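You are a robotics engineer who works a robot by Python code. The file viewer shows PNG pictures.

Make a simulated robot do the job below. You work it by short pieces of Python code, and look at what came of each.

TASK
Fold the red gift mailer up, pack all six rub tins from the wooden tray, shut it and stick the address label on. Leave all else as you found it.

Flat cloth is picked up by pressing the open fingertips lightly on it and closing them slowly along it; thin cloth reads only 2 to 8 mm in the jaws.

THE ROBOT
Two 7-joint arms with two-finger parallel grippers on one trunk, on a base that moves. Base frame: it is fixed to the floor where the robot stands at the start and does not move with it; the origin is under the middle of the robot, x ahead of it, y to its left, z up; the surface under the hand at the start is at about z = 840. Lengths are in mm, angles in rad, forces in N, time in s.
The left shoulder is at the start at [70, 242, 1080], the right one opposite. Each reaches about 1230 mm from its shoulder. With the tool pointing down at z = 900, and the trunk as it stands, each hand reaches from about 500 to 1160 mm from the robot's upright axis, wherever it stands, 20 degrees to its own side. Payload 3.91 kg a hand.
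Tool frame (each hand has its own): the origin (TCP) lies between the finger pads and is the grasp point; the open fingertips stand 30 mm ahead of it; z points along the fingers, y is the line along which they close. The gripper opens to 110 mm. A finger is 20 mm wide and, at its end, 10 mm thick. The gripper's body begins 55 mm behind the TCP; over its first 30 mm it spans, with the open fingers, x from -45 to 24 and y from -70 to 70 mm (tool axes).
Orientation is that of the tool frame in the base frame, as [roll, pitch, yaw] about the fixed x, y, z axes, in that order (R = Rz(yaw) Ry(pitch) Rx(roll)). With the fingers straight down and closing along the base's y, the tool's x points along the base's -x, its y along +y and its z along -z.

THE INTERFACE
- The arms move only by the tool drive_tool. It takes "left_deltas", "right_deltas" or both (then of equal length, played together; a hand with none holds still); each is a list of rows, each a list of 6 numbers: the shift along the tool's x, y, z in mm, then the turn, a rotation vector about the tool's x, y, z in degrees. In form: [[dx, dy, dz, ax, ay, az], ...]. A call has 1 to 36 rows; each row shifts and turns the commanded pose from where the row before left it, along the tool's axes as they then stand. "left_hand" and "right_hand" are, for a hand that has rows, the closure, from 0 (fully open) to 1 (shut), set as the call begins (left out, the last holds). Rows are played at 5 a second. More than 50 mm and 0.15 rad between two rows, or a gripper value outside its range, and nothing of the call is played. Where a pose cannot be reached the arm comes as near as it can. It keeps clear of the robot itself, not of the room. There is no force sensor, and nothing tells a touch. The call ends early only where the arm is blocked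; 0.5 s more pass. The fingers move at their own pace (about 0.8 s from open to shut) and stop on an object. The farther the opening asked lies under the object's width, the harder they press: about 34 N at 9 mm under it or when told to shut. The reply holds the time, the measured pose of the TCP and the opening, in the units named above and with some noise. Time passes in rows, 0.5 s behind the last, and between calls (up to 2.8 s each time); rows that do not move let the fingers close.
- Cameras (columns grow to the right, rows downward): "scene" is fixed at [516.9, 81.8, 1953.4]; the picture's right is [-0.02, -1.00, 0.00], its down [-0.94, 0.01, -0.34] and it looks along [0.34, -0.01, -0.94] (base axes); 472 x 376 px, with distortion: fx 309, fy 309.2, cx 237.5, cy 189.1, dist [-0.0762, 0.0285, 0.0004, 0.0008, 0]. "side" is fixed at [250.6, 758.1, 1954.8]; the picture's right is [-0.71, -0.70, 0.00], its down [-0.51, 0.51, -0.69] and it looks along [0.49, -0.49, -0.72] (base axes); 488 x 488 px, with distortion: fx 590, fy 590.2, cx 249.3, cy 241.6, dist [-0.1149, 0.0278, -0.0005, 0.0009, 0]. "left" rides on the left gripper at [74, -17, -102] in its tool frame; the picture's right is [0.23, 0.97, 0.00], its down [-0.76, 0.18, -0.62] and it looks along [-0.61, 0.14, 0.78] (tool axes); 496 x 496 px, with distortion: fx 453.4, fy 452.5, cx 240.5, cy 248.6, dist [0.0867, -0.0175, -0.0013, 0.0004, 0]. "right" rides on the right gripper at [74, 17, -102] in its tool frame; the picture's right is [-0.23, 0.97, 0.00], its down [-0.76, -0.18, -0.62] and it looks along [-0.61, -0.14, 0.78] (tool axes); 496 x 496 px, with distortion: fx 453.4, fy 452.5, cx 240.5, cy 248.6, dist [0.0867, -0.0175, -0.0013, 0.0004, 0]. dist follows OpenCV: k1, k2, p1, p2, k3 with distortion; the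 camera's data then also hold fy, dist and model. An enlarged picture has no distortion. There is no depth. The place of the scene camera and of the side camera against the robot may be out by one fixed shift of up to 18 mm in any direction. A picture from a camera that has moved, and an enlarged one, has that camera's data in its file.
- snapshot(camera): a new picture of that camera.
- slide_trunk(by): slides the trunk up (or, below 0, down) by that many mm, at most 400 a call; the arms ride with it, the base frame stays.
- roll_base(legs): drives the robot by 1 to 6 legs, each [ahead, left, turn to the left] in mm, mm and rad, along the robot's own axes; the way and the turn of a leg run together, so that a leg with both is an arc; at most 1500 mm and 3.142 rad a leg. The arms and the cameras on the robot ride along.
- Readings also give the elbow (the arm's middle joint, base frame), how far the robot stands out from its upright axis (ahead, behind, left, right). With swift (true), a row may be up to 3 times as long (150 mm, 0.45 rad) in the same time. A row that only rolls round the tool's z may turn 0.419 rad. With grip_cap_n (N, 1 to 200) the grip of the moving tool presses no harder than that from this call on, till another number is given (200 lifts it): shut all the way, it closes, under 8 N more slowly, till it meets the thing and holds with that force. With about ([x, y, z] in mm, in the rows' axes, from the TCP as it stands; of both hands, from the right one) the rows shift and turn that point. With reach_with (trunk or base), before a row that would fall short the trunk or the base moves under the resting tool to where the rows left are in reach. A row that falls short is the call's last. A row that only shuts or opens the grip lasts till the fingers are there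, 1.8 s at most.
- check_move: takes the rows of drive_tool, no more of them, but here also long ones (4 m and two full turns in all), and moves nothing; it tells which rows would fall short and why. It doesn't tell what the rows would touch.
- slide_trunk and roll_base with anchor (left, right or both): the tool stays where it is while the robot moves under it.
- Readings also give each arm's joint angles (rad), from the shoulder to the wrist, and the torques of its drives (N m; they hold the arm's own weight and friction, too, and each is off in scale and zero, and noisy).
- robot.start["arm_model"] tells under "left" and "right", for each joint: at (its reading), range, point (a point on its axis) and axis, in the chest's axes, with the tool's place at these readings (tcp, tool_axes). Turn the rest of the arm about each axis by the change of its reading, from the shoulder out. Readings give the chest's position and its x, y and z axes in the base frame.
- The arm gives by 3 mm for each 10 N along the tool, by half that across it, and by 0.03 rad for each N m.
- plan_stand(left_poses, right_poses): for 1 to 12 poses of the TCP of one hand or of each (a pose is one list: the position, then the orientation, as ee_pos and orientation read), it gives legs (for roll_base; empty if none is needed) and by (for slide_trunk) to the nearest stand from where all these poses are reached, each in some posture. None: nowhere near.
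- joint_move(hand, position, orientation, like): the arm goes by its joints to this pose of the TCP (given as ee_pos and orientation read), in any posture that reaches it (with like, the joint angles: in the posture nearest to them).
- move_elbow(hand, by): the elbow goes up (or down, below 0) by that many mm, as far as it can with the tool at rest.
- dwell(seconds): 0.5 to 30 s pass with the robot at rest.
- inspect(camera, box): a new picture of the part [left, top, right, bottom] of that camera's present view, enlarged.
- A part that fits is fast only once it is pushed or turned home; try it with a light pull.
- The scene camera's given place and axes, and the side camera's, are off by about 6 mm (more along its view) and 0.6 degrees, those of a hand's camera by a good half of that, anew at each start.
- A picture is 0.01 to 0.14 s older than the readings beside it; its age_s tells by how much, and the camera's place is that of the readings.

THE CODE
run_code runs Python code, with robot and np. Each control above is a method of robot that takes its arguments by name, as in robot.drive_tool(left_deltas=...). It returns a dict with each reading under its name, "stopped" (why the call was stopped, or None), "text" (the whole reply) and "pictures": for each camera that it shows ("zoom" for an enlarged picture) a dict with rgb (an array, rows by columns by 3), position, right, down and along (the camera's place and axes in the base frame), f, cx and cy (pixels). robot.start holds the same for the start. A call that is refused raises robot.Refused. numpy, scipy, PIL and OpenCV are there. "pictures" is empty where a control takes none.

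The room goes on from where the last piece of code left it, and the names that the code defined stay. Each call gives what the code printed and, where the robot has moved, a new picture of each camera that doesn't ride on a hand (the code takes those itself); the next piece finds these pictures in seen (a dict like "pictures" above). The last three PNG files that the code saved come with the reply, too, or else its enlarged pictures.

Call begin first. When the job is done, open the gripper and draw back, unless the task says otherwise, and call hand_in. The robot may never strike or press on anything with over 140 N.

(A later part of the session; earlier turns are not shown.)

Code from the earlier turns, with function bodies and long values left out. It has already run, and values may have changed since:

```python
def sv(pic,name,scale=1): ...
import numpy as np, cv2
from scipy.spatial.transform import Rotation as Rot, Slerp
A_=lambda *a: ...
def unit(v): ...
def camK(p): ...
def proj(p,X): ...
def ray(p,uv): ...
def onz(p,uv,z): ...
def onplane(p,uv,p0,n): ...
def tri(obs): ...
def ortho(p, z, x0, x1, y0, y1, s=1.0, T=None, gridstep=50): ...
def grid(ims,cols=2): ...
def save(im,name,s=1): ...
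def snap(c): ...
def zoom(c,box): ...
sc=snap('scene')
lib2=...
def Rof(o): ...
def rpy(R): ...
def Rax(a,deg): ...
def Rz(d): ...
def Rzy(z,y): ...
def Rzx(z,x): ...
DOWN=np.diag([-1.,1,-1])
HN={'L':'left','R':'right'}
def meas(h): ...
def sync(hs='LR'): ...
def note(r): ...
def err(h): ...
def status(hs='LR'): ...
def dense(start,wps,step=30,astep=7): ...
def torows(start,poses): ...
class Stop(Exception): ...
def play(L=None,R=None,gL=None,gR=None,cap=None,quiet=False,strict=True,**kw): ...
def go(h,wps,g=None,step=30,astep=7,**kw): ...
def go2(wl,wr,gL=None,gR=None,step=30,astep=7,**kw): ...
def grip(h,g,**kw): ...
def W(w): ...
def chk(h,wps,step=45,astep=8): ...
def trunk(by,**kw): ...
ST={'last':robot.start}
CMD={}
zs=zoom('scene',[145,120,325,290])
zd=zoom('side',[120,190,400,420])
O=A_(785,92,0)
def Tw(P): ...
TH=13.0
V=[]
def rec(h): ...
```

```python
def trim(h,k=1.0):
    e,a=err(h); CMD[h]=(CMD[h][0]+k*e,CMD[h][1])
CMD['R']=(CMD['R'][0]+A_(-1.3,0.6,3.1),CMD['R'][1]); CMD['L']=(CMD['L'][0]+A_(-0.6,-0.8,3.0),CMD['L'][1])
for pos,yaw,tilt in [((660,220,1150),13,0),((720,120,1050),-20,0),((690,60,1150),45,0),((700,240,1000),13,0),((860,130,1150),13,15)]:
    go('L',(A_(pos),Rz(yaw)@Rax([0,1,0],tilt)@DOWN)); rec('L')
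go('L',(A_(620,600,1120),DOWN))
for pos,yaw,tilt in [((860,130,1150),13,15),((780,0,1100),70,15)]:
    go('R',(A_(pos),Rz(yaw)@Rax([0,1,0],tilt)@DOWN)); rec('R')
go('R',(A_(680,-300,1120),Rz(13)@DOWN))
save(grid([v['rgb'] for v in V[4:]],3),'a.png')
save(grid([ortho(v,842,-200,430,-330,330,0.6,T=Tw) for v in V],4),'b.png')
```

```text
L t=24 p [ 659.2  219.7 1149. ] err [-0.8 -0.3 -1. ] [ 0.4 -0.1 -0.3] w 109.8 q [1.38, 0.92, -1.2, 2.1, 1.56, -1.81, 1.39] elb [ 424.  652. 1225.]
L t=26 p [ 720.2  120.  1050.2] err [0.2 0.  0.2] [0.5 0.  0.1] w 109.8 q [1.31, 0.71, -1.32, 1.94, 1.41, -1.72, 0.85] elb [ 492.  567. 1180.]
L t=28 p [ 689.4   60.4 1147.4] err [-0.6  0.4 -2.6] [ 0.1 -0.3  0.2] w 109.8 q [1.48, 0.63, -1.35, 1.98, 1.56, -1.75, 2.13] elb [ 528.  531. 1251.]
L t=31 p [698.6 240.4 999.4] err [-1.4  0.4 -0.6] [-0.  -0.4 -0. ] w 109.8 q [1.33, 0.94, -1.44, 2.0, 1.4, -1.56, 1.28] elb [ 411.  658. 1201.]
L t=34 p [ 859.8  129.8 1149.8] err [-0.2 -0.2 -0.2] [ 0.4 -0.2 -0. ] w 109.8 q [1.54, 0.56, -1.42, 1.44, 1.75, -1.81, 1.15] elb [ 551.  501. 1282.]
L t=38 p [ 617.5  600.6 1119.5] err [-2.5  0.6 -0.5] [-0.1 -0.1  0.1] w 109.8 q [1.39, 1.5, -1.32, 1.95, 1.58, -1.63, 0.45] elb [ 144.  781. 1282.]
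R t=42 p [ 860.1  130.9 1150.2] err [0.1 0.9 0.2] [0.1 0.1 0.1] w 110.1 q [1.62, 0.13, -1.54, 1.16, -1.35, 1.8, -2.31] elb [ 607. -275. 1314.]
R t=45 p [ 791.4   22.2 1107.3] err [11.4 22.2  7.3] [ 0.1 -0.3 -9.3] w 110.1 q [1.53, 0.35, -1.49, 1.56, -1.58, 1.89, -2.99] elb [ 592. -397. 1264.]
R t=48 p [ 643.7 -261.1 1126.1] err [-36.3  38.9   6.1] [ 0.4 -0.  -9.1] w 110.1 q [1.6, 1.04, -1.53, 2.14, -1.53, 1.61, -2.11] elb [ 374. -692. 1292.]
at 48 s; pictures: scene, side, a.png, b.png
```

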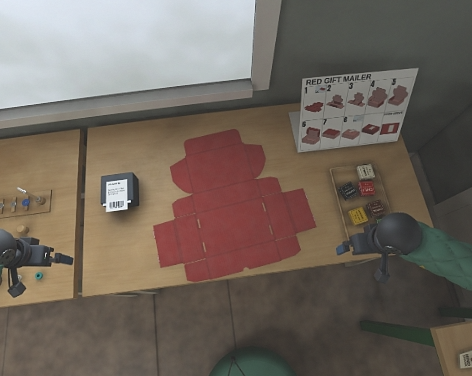

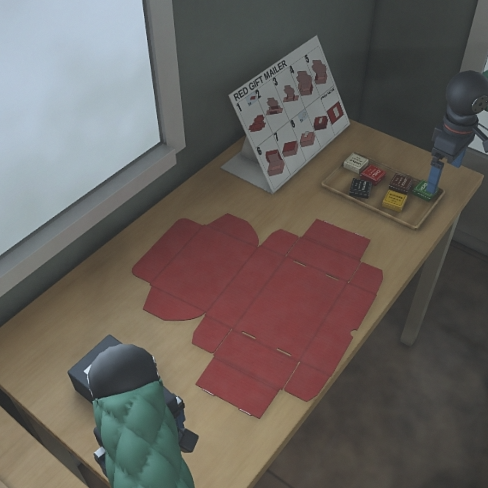

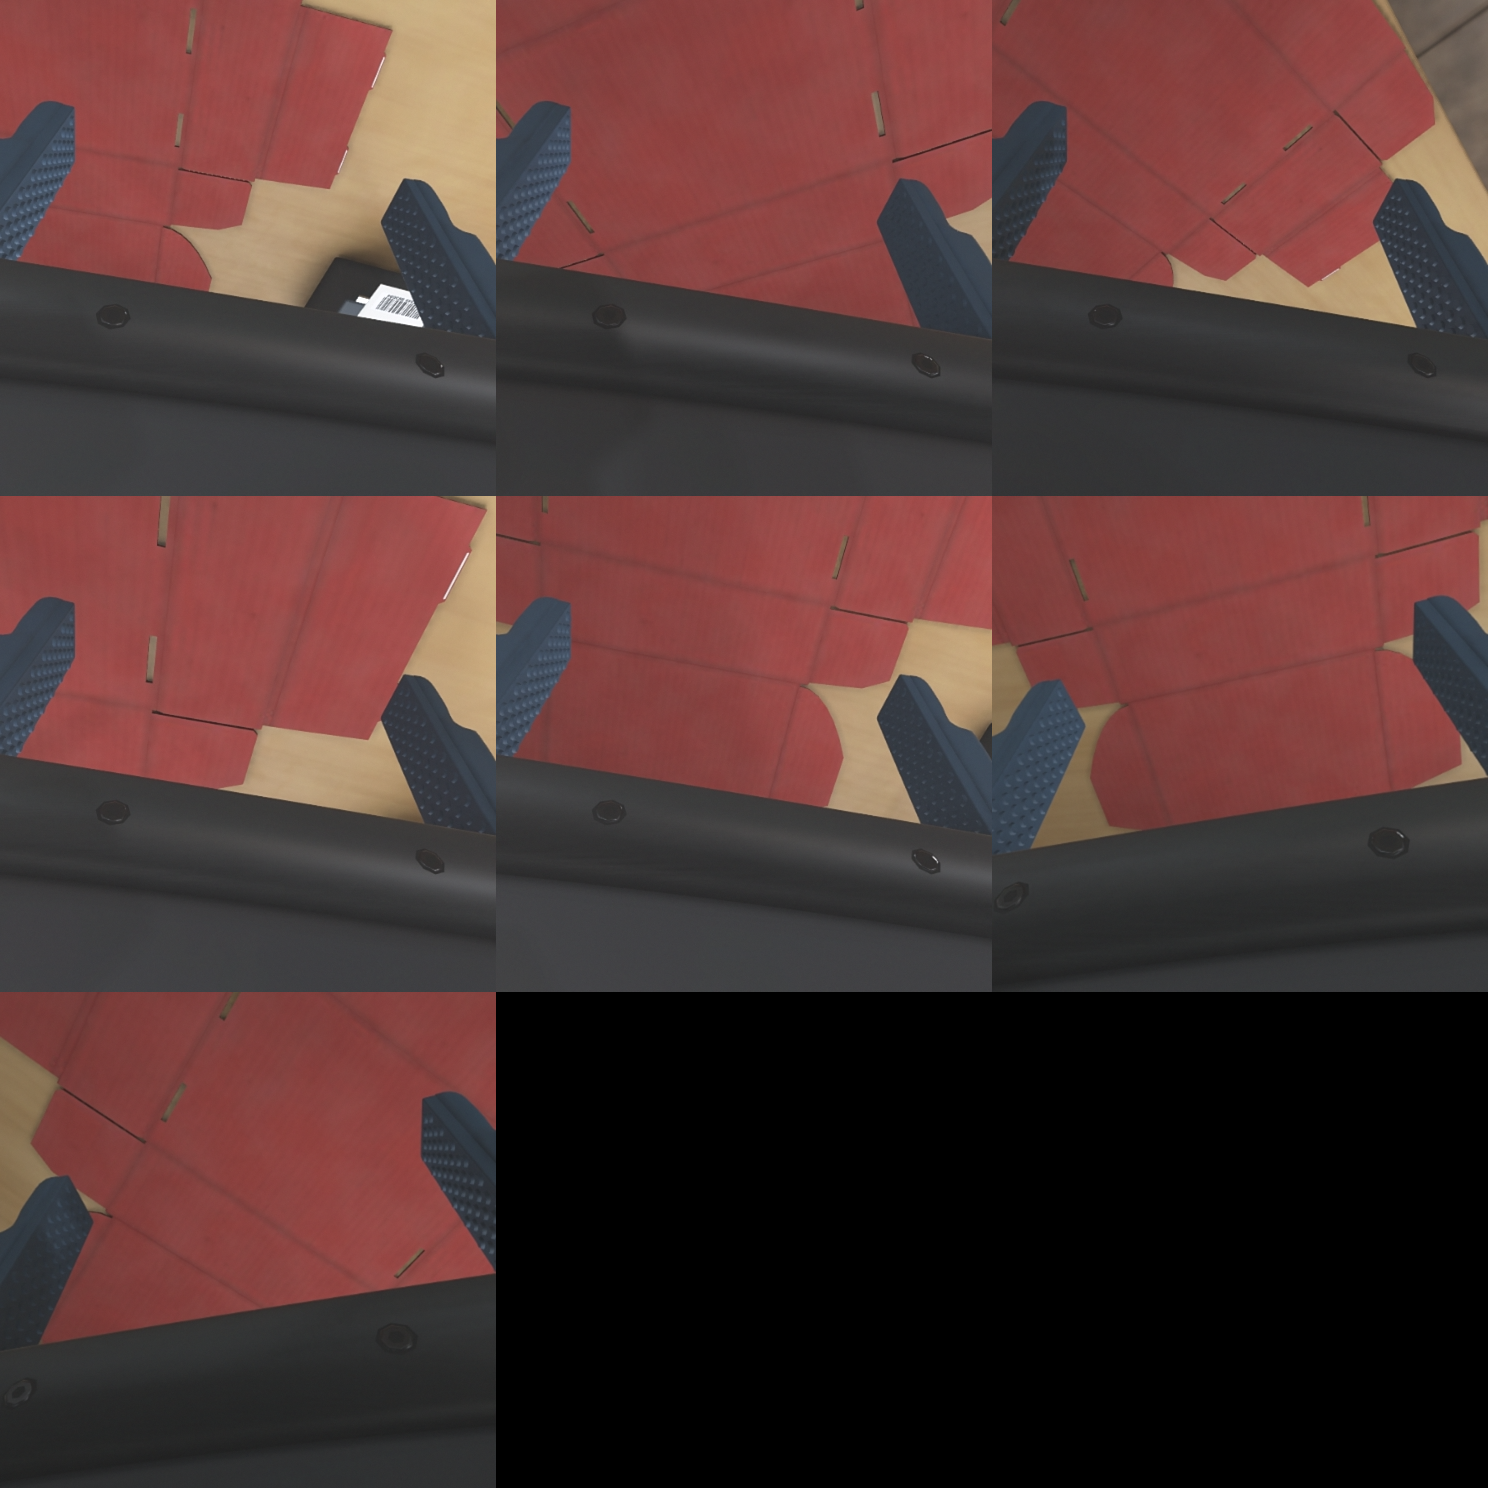

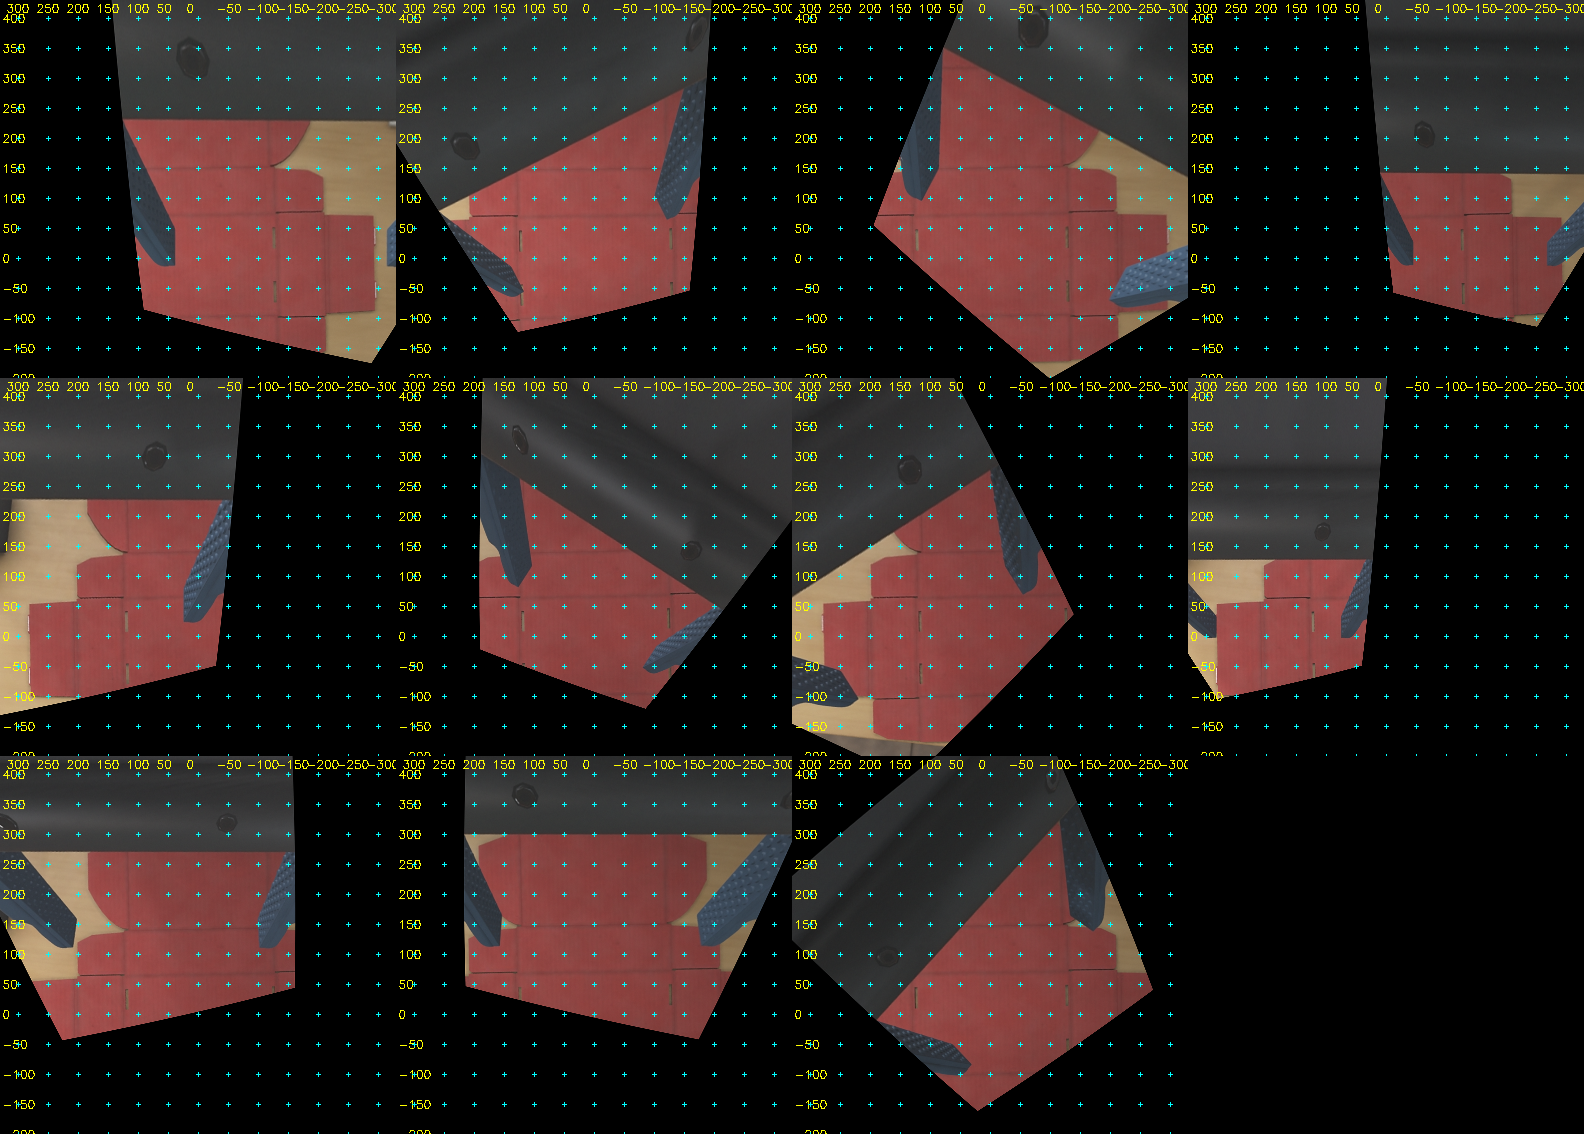

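```python
sync('R')
r=chk('R',(A_(780,0,1100),Rz(90)@DOWN)); print({k:v for k,v in r.items() if k!='text'})
r=chk('R',(A_(700,-300,1100),Rz(0)@DOWN)); print({k:v for k,v in r.items() if k!='text'})
# feature matching on the plane
S=2.0; X0,X1,Y0,Y1=-200,430,-330,330
def feat(im):
    im=im.astype(np.float32); g=np.log(im[...,1]+5)
    return cv2.GaussianBlur(g,(0,0),1.5)
ref=feat(ortho(zs,842,X0,X1,Y0,Y1,S,T=Tw,gridstep=0))
pts=[(35,124),(-54,123),(38,-126),(-51,-127),(76,128),(80,-130),(-96,127),(-93,-135),(74,205),(80,-208),(-97,203),(-92,-211),(66,290),(-91,289),(74,-292),(-83,-293),(154,128),(157,-122),(133,208),(138,-208),(286,191),(291,-186),(-155,204),(-150,-212)]
def px(x,y): return (Y1-y)*S,(X1-x)*S
def handmask(p):
    im=np.asarray(p['rgb']).astype(int); m=(im[...,0]<im[...,2]+8)&(im.sum(2)<420)
    m=cv2.morphologyEx(m.astype(np.uint8),cv2.MORPH_OPEN,np.ones((7,7),np.uint8))
    return 255*(1-m)
views=[dict(zs,h='S'),dict(zd,h='D')]+V
obs=[]
for vi,v in enumerate(views):
    im=feat(ortho(v,842,X0,X1,Y0,Y1,S,T=Tw,gridstep=0))
    mm=dict(v); mm['rgb']=np.dstack([handmask(v) if v['h'] in 'LR' else np.full(v['rgb'].shape[:2],255)]*3).astype(np.uint8)
    mk=ortho(mm,842,X0,X1,Y0,Y1,S,T=Tw,gridstep=0)[...,0]
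    for pi,(x,y) in enumerate(pts):
        c,r=[int(round(a)) for a in px(x,y)]; hw=44 if pi<4 else 28; sr=36
        if min(c,r)<hw+sr or c+hw+sr>=ref.shape[1] or r+hw+sr>=ref.shape[0]: sr=min(c,r,ref.shape[1]-c,ref.shape[0]-r)-hw-1
        res=cv2.matchTemplate(im[r-hw-sr:r+hw+sr,c-hw-sr:c+hw+sr],ref[r-hw:r+hw,c-hw:c+hw],cv2.TM_CCOEFF_NORMED)
        _,mx,_,(dc,dr)=cv2.minMaxLoc(res)
        if dc in(0,2*sr) or dr in (0,2*sr): continue
        f=lambda a,b,c_:0.5*(a-c_)/(a-2*b+c_)
        cc=c+dc-sr+f(*res[dr,dc-1:dc+2]); rr=r+dr-sr+f(*res[dr-1:dr+2,dc])
        if mx<0.72 or mk[int(rr)-hw:int(rr)+hw,int(cc)-hw:int(cc)+hw].min()<200: continue
        Pw=Tw([X1-rr/S,Y1-cc/S,842]); obs.append((vi,pi,proj(v,Pw)[0]))
print(len(obs),[sum(o[0]==k for o in obs) for k in range(len(views))])
from scipy.optimize import least_squares
def corr(p,h,c):
    q=dict(p); K,d,Rm,pos=camK(p)
    q['position']=pos+Rm.T@c[:3]; Rn=Rot.from_rotvec(np.radians(c[3:])).as_matrix()@Rm
    q['right'],q['down'],q['along']=Rn; return q
names='SDLR'
def resid(x):
    C={h:x[6*i:6*i+6] for i,h in enumerate(names)}; z=x[24]; P=x[25:25+2*len(pts)].reshape(-1,2); E=x[25+2*len(pts):].reshape(-1,6)
    vs=[corr(v,v['h'],C[v['h']]+(E[k-2] if k>=2 else 0)) for k,v in enumerate(views)]; out=[]
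    for vi,pi,uv in obs: out+=list((proj(vs[vi],np.r_[P[pi],z])[0]-uv)/0.6)
    for h in 'SD': out+=list(C[h][:3]/10)+list(C[h][3:]/0.5)
    for h in 'LR': out+=list(C[h][:3]/2.5)+list(C[h][3:]/0.35)
    out+=list((E[:,:3]/0.4).ravel())+list((E[:,3:]/0.08).ravel())
    return np.array(out)
x0=np.r_[np.zeros(24),842,np.array([Tw([x,y,0])[:2] for x,y in pts]).ravel(),np.zeros(6*len(V))]
sol=least_squares(resid,x0,loss='soft_l1')
np.set_printoptions(precision=2)
print(sol.x[:24].reshape(4,6),sol.x[24]); rr=resid(sol.x)[:2*len(obs)]*0.6; print(rr.std(),np.abs(rr).max())
print(np.sqrt(np.diag(np.linalg.inv(sol.jac.T@sol.jac)))[:27])
np.set_printoptions(precision=1)
```

```text
right hand would fall short: row 2 (row 2: joint 7 at its end (1 is at the shoulder); short by 97.0 mm and 0.506 rad; another posture of the arm reaches the last pose; with reach_with the robot looks for a place from which the rows are in reach)
{'stopped': None, 'right hand would fall short': 'row 2 (row 2: joint 7 at its end (1 is at the shoulder); short by 97.0 mm and 0.506 rad; another posture of the arm reaches the last pose; with reach_with the robot looks for a place from which the rows are in reach)', 'pictures': {}}
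every row is in reach
{'stopped': None, 'every row is in reach': '', 'pictures': {}}
115 [24, 20, 11, 4, 10, 5, 8, 3, 10, 3, 5, 8, 4]
[[-0.33  0.86  4.25  0.18 -0.22  0.19]
 [ 0.33  5.17 13.96  0.   -0.18 -0.32]
 [-1.65  2.97 -6.92  0.39 -0.15 -0.2 ]
 [-0.36  2.37  0.97 -0.31  0.22  0.07]] 842.3551869108065
0.8875839147340009 7.246039206865447
[5.86 5.84 3.47 0.29 0.29 0.17 4.4  4.77 4.4  0.18 0.18 0.16 1.68 2.01 1.9  0.22 0.21 0.16 1.35 1.74 1.81 0.18 0.17 0.16 1.87 0.82 0.81]
at 48 s; pictures: scene, side
```

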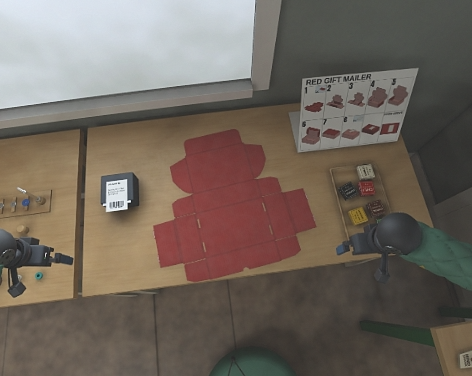

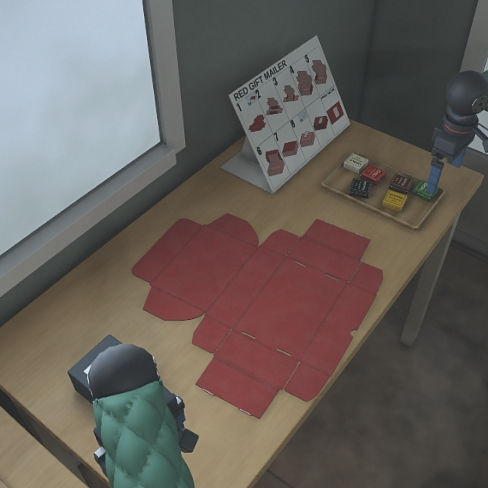

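```python
CAL={h:sol.x[6*i:6*i+6].copy() for i,h in enumerate(names)}
lib3=r'''
CK={'scene':'S','side':'D','left':'L','right':'R'}
def snap(c,raw=False):
    p=dict(robot.snapshot(camera=c)['pictures'][c]); p['h']=CK[c]
    return p if raw else corr(p,CK[c],CAL[CK[c]])
def zoom(c,box,raw=False):
    p=dict(robot.inspect(camera=c,box=[int(round(b)) for b in box])['pictures']['zoom']); p['h']=CK[c]
    return p if raw else corr(p,CK[c],CAL[CK[c]])
def zoomat(c,X,half,raw=False):
    p=snap(c); uv=proj(p,X)[0]; d=np.linalg.norm(np.array(X)-p['position']); r=p['f']*half/d
    H,Wd=p['rgb'].shape[:2]; rx=r*Wd/H
    u=np.clip(uv[0],rx,Wd-rx); v=np.clip(uv[1],r,H-r)
    return zoom(c,[max(0,u-rx),max(0,v-r),min(Wd,u+rx),min(H,v+r)],raw)
def play(L=None,R=None,gL=None,gR=None,cap=None,quiet=False,strict=True,check=True,**kw):
    P={h:list(v) for h,v in (('L',L),('R',R)) if v is not None}
    G={'L':gL,'R':gR}
    for h in 'LR':
        if G[h] is not None and h not in P: P[h]=[CMD[h]]
    n=max(len(v) for v in P.values())
    for h in P: P[h]+= [P[h][-1]]*(n-len(P[h]))
    for i in range(0,n,36):
        a={}
        for h in P: a[HN[h]+'_deltas']=torows(CMD[h],P[h][i:i+36])
        if check:
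            c=robot.check_move(**a)
            if 'every row is in reach' not in c['text']:
                print('CHECK:',c['text']); raise Stop('unreachable')
        a.update(kw)
        for h in P:
            if G[h] is not None and i==0: a[HN[h]+'_hand']=float(G[h])
        if cap is not None: a['grip_cap_n']=cap
        r=note(robot.drive_tool(**a))
        for h in P: CMD[h]=P[h][min(i+35,n-1)]
        odd=[k for k in r if k not in KNOWN]
        if r['stopped'] or any('short' in k or 'back' in k or 'block' in k for k in odd):
            print('STOPPED',r['stopped'],{k:r[k] for k in odd}); status(); sync(''.join(P))
            if strict: raise Stop(str(r['stopped']))
            return r
        odd=[k for k in odd if 'allow a turn' not in k]
        if odd: print({k:r[k] for k in odd})
    if not quiet: status(''.join(P))
    return r
'''
KNOWN=set(robot.start.keys())
open('lib3.py','w').write(lib3); exec(lib3)
go2((A_(700,150,1080),Rz(-30)@DOWN),(A_(790,-40,1000),Rz(0)@DOWN),gR=1)
a=snap('left'); b=snap('right')
z1=zoomat('side',meas('R')[0],130); z2=zoomat('scene',meas('R')[0],130)
save(grid([a['rgb'],b['rgb'],z1['rgb'],z2['rgb']]),'a.png')
```

```text
L t=52 p [ 699.7  150.4 1078.7] err [-0.3  0.4 -1.3] [ 0.  -0.1  0.1] w 109.8 q [1.46, 0.79, -1.44, 2.0, 1.51, -1.65, 0.68] elb [ 474.  604. 1243.]
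R t=52 p [ 793.3  -40.9 1000.5] err [ 3.3 -0.9  0.5] [-0.4 -0.2  0. ] w 0.0 q [1.49, 0.53, -1.61, 1.7, -1.67, 1.49, -1.97] elb [ 554. -484. 1240.]
at 52 s; pictures: scene, side, a.png
```

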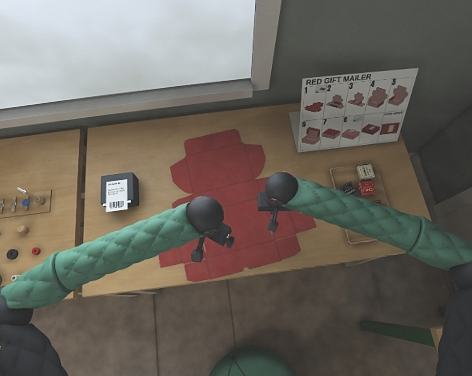

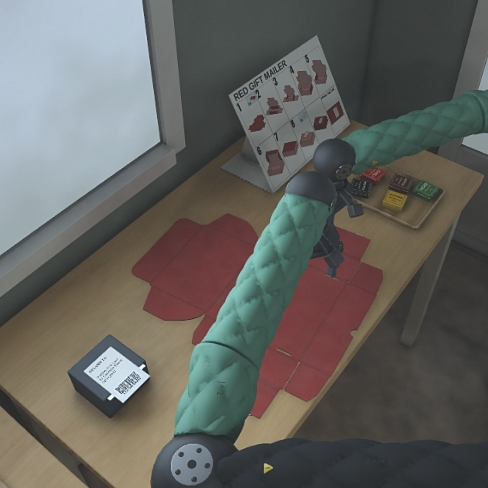

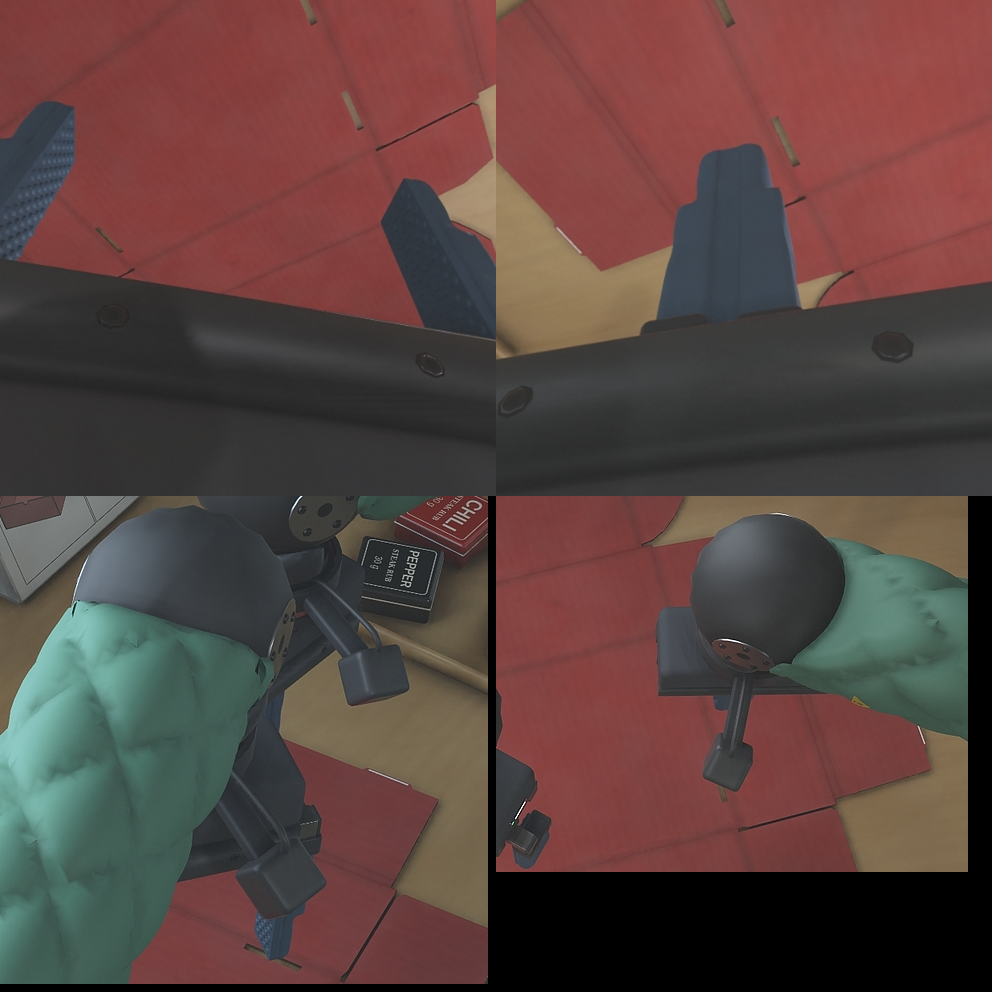

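```python
trim('R')
Rl=Rz(-90)@Rax([0,1,0],-25)@DOWN
go('L',(A_(790,200,1000),Rl))
a=snap('left'); 
go('R',(A_(790,-40,1000),Rz(-90)@DOWN))
b=snap('left')
grip('R',0.3); robot.dwell(seconds=0.5)
c=snap('left')
save(grid([a['rgb'],b['rgb'],c['rgb']],3)[::-1,::-1],'a.png')
```

```text
L t=55 p [ 789.7  200.8 1001.2] err [-0.3  0.8  1.2] [ 0.1 -0.1 -0.1] w 109.8 q [1.26, 0.88, -1.34, 1.77, 1.66, -1.26, -0.74] elb [ 427.  638. 1178.]
R t=58 p [789.8 -41.1 999.9] err [-0.2 -1.1 -0.1] [ 0.   0.3 -0.3] w 0.0 q [1.46, 0.54, -1.57, 1.71, -1.68, 1.52, -0.39] elb [ 552. -486. 1223.]
R t=59 p [ 787.6  -39.8 1000.6] err [-2.4  0.2  0.6] [-0.2 -0.  -0. ] w 77.4 q [1.46, 0.54, -1.57, 1.71, -1.69, 1.52, -0.39] elb [ 553. -486. 1226.]
at 59 s; pictures: scene, side, a.png
```

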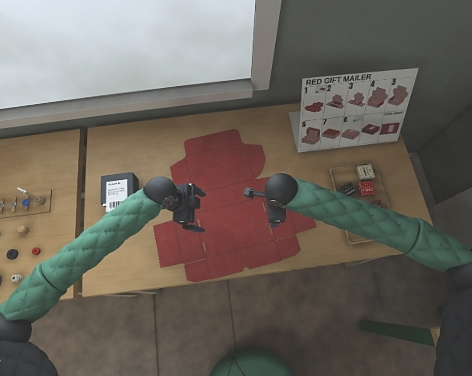

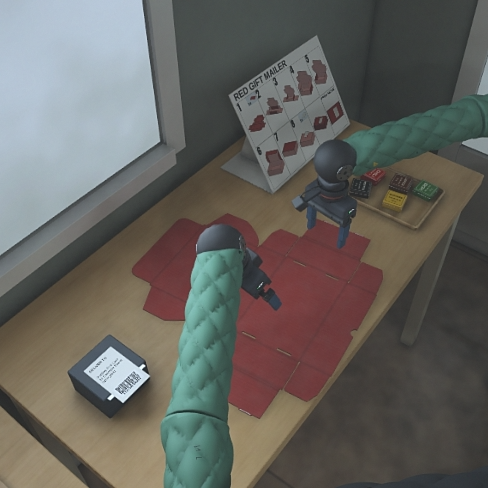

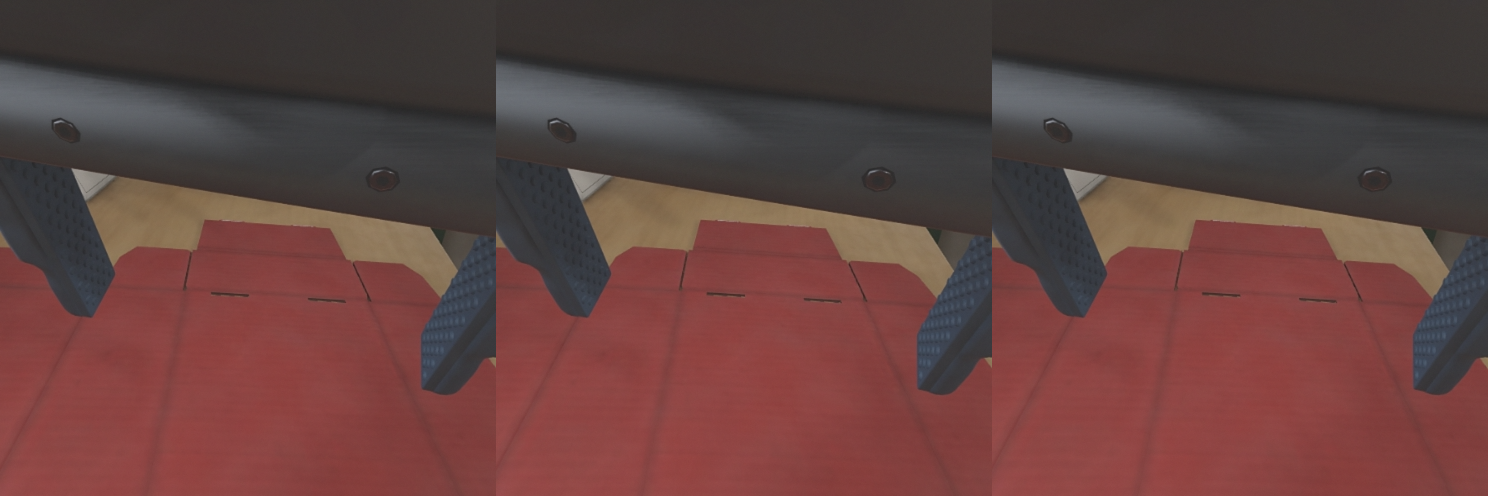

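```python
Rl=Rz(-90)@Rax([0,1,0],-62)@DOWN
go('L',(A_(790,130,1030),Rl))
c=snap('left',True); pc=meas('R')
grip('R',1); note(robot.dwell(seconds=0.5))
b=snap('left',True); pb=meas('R')
go('R',(A_(790,-40,1000),Rz(0)@DOWN))
a=snap('left',True); pa=meas('R')
GV=[(a,pa),(b,pb),(c,pc)]
ims=[]
for p,(t,R) in GV:
    q=corr(p,'L',CAL['L']); 
    ims.append(ortho(q,0,-45,130,-110,110,3,T=lambda P:np.c_[790+P[:,1],-40+P[:,2],1000+P[:,0]],gridstep=10))
save(grid([a['rgb'],b['rgb'],c['rgb']],3)[::-1,::-1],'a.png'); save(grid(ims,2),'b.png')
```

```text
L t=61 p [ 789.8  131.7 1030. ] err [-0.2  1.7  0. ] [0.  0.1 0.2] w 109.8 q [1.01, 0.85, -1.09, 1.74, 2.08, -0.95, -1.04] elb [ 404.  626. 1093.]
R t=62 p [789.1 -39.4 999.8] err [-0.9  0.6 -0.2] [-0.3  0.1 -0. ] w 0.1 q [1.46, 0.53, -1.57, 1.71, -1.69, 1.52, -0.39] elb [ 551. -488. 1228.]
R t=66 p [788.7 -39.1 999.3] err [-1.3  0.9 -0.7] [-0.3  0.2  0.1] w 0.1 q [1.48, 0.53, -1.62, 1.71, -1.67, 1.49, -1.96] elb [ 555. -485. 1242.]
at 66 s; pictures: scene, side, a.png, b.png
```

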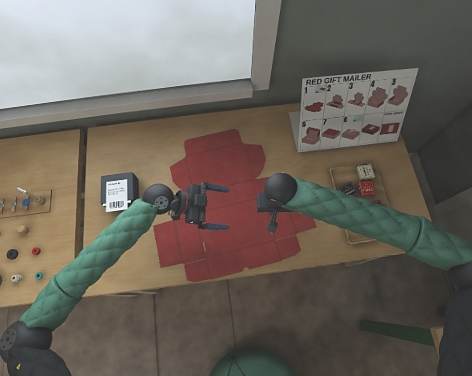

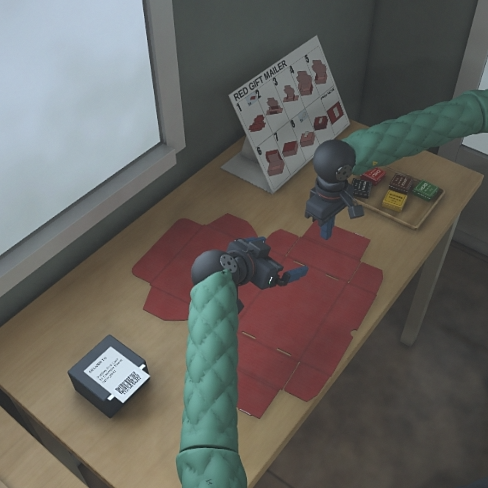

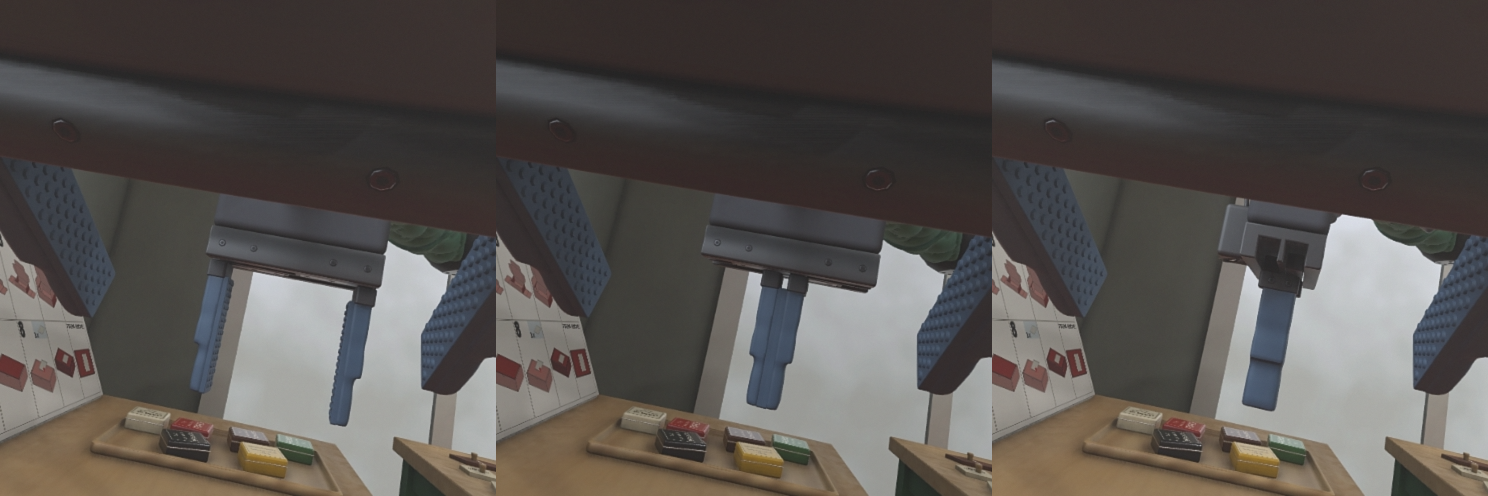

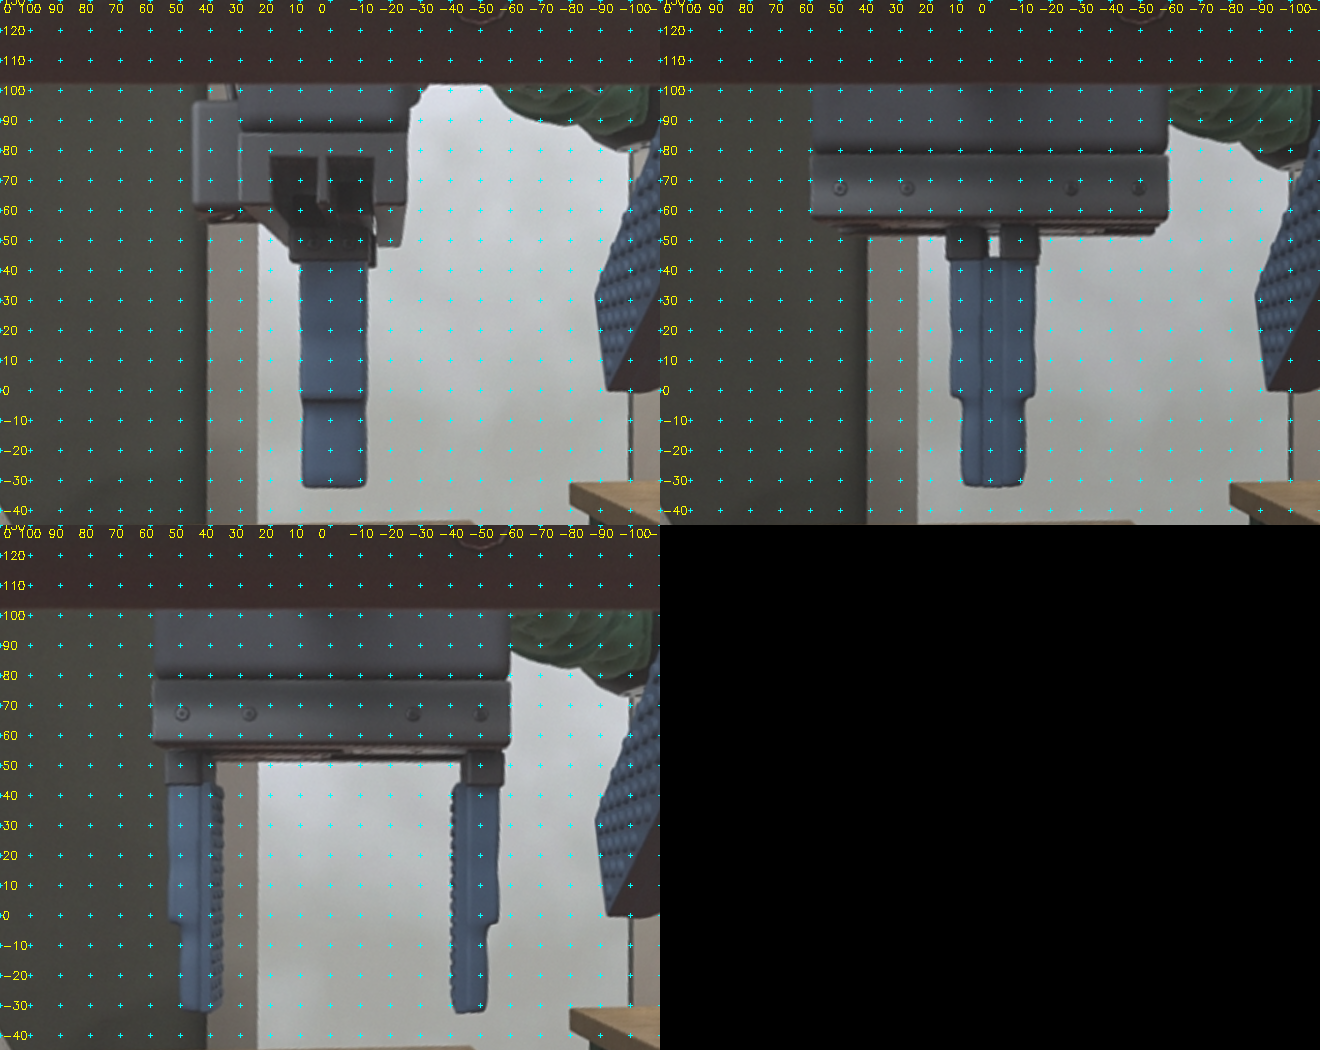

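```python
lib4=r'''
AM=robot.start['arm_model']
def fk(h,q,chest=None):
    m=AM[HN[h]]; r=ST['last']
    c=np.array(r['chest position'],float) if chest is None else np.array(chest,float); C=np.array(r['chest axes'],float).T
    Rm=C.copy(); t=c.copy(); P=[]; Ax=[]
    for i in range(7):
        a=unit(m['axis'][i]); p=np.array(m['point'][i])
        P.append(Rm@p+t); Ax.append(Rm@a)
        Ri=Rot.from_rotvec(a*(q[i]-m['at'][i])).as_matrix()
        t=t+Rm@(p-Ri@p); Rm=Rm@Ri
    tcp=Rm@np.array(m['tcp'])+t; R=Rm@np.array(m['tool_axes']).T
    P=np.array(P); Ax=np.array(Ax)
    J=np.vstack([np.cross(Ax,tcp-P).T,Ax.T])
    return tcp,Rot.from_matrix(R).as_matrix(),J,P
def qnow(h): return np.array(ST['last'][HN[h]+'_joint angles'])
def tau(h): return np.array(ST['last'][HN[h]+'_joint torques'])
def ik(h,p,R,q0=None,chest=None,margin=0.05,w=8):
    from scipy.optimize import least_squares
    rg=np.array(AM[HN[h]]['range']); q0=qnow(h) if q0 is None else np.array(q0,float)
    lo,hi=rg[:,0]+margin,rg[:,1]-margin
    def f(q):
        t,Rr,J,P=fk(h,q,chest); return np.r_[t-p,300*Rot.from_matrix(Rr@R.T).as_rotvec(),(q-q0)*w*0.1]
    s=least_squares(f,np.clip(q0,lo+1e-3,hi-1e-3),bounds=(lo,hi))
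    return s.x,np.linalg.norm(s.fun[:6])
def force(h,t0):
    J=fk(h,qnow(h))[2][:3]/1000.
    return -np.linalg.lstsq(J.T,tau(h)-t0,rcond=None)[0]
def avg(n=3):
    acc={h:[] for h in 'LR'}
    for i in range(n):
        note(robot.dwell(seconds=0.5))
        for h in 'LR': acc[h].append(np.r_[meas(h)[0]-CMD[h][0],tau(h)])
    return {h:np.mean(acc[h],0) for h in 'LR'}
def tip(p,R,off=(0,0,30)): return (np.array(p,float)-R@np.array(off,float),R)
'''
open('lib4.py','w').write(lib4); exec(lib4)
for h in 'LR': print(fk(h,qnow(h))[0],meas(h)[0])
go('L',[(A_(720,300,1030),Rz(6)@DOWN)],g=1)
go('R',(Tw([0,-70,890]),Rz(6)@DOWN))
a=avg(); print(a); t0=a['R'][3:]
for h in 'LR': CMD[h]=(CMD[h][0]+a[h][:3],CMD[h][1])
for z in [878,875,873,871.5,870,868.5]:
    go('R',(Tw([0,-70,z]),None),quiet=True,step=5); print(z,err('R')[0],force('R',t0),tau('R'))
```

```text
[ 782.5  128.7 1037.2] [ 789.8  131.6 1030.1]
[ 781.6  -41.4 1005.3] [788.7 -39.1 999.3]
L t=70 p [ 718.3  301.  1029.3] err [-1.7  1.  -0.7] [-0.3 -0.2 -0.1] w 0.4 q [1.39, 1.01, -1.45, 1.96, 1.46, -1.56, 1.05] elb [ 382.  684. 1231.]
R t=71 p [800.   23.8 890.1] err [-0.7  0.   0.1] [-0.5  0.1 -0.4] w 0.1 q [1.38, 0.4, -1.67, 1.57, -1.76, 1.4, -2.05] elb [ 571. -419. 1182.]
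{'L': array([-0.3,  0.7,  0.3, 37.7,  8.1, 18.9,  0.4,  0.1,  0.3, -0. ]), 'R': array([-0.6,  0.3,  0.2, 47.7, -2.9, 18.9,  4.9, -0.1, -0. , -0.2])}
878 [-1.1  0.  -1.9] [-0.3 -0.7 -0.1] [48.2 -3.6 18.6  4.9 -0.1  0.1 -0.2]
875 [-0.5  0.6 -0.1] [-2.8 -1.3  2.7] [46.7 -3.2 18.6  3.4  0.  -0.  -0.3]
873 [ 0.4 -0.8 -0.4] [-1.9 -1.2  2.4] [46.1 -3.2 19.2  3.9 -0.   0.1  0.1]
871.5 [ 0.3 -0.8  1.1] [-3.3 -2.6  7.5] [43.7 -4.  16.   3.3 -0.3 -0.2 -0. ]
870 [ 0.4 -0.8  2.6] [-5.5 -2.2 11. ] [41.6 -2.7 15.4  1.7 -0.2 -0.3 -0.2]
868.5 [ 0.4 -0.8  4. ] [-2.7 -1.2 13.8] [39.1 -2.5 12.2  2.9 -0.7 -0.6 -0.2]
at 76 s; pictures: scene, side
```

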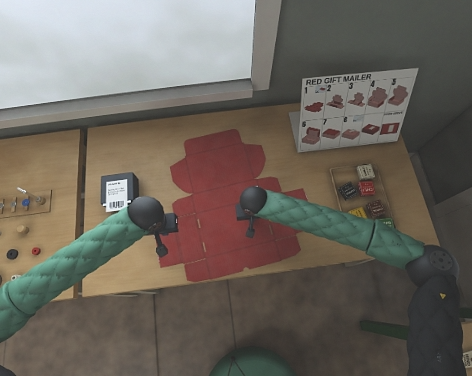

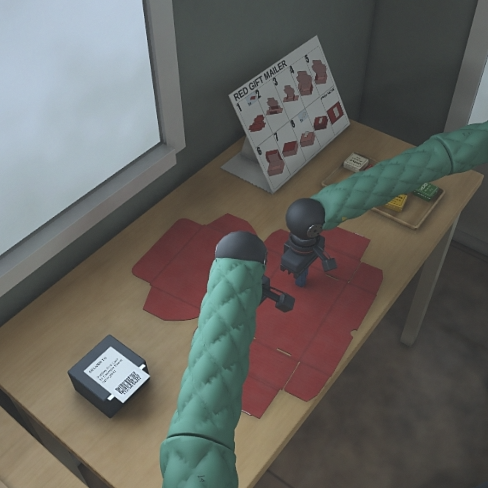

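```python
go('R',(Tw([0,-70,890]),None),quiet=True)
ZB=842.6
Pw=sol.x[25:25+2*len(pts)].reshape(-1,2)
O=np.r_[Pw[:4].mean(0),0]; d=(Pw[0]+Pw[1])-(Pw[2]+Pw[3]); TH=np.degrees(np.arctan2(-d[0],d[1])); print(O,TH)
def Tl(P): return (np.array(P,float)-O)@Rz(TH)
print(Tl(np.c_[Pw,np.zeros(len(Pw))])[:,:2].T)
zsc=corr(zs,'S',CAL['S'])
save(ortho(zsc,ZB,-180,170,-10,310,3,T=Tw,gridstep=20),'a.png')
save(ortho(zsc,ZB,150,410,-200,200,2.5,T=Tw,gridstep=20),'b.png')
save(ortho(corr(V[7],'L',CAL['L']),ZB,-100,130,90,310,4,T=Tw,gridstep=10),'c.png')
sc0=corr(sc,'S',CAL['S'])
e=onz(sc0,[(84,297),(440,248),(88,127),(300,104)],840); print(e, np.degrees(np.arctan2(e[1,0]-e[0,0],e[0,1]-e[1,1])))
```

```text
[773.5  84.1   0. ] 13.97067706046069
[[  43.8  -43.8   44.3  -44.3   85.    85.5  -85.5  -86.8   84.3   84.6  -85.2  -86.9   77.7  -78.4   77.4  -79.4  162.5  162.4  142.7  142.   294.1
   294.1 -142.5 -137.6]
 [ 124.3  124.5 -124.5 -124.4  128.7 -128.7  129.5 -131.9  204.4 -206.5  205.  -207.2  288.9  290.3 -290.4 -289.3  127.7 -122.5  206.5 -207.9  187.5
  -188.1  207.1 -206.5]]
[[ 527.6  608.5  840. ]
 [ 678.9 -670.8  840. ]
 [1202.3  695.5  840. ]
 [1302.1 -201.2  840. ]] 6.745318645540378
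at 76 s; pictures: scene, side, a.png, b.png, c.png
```

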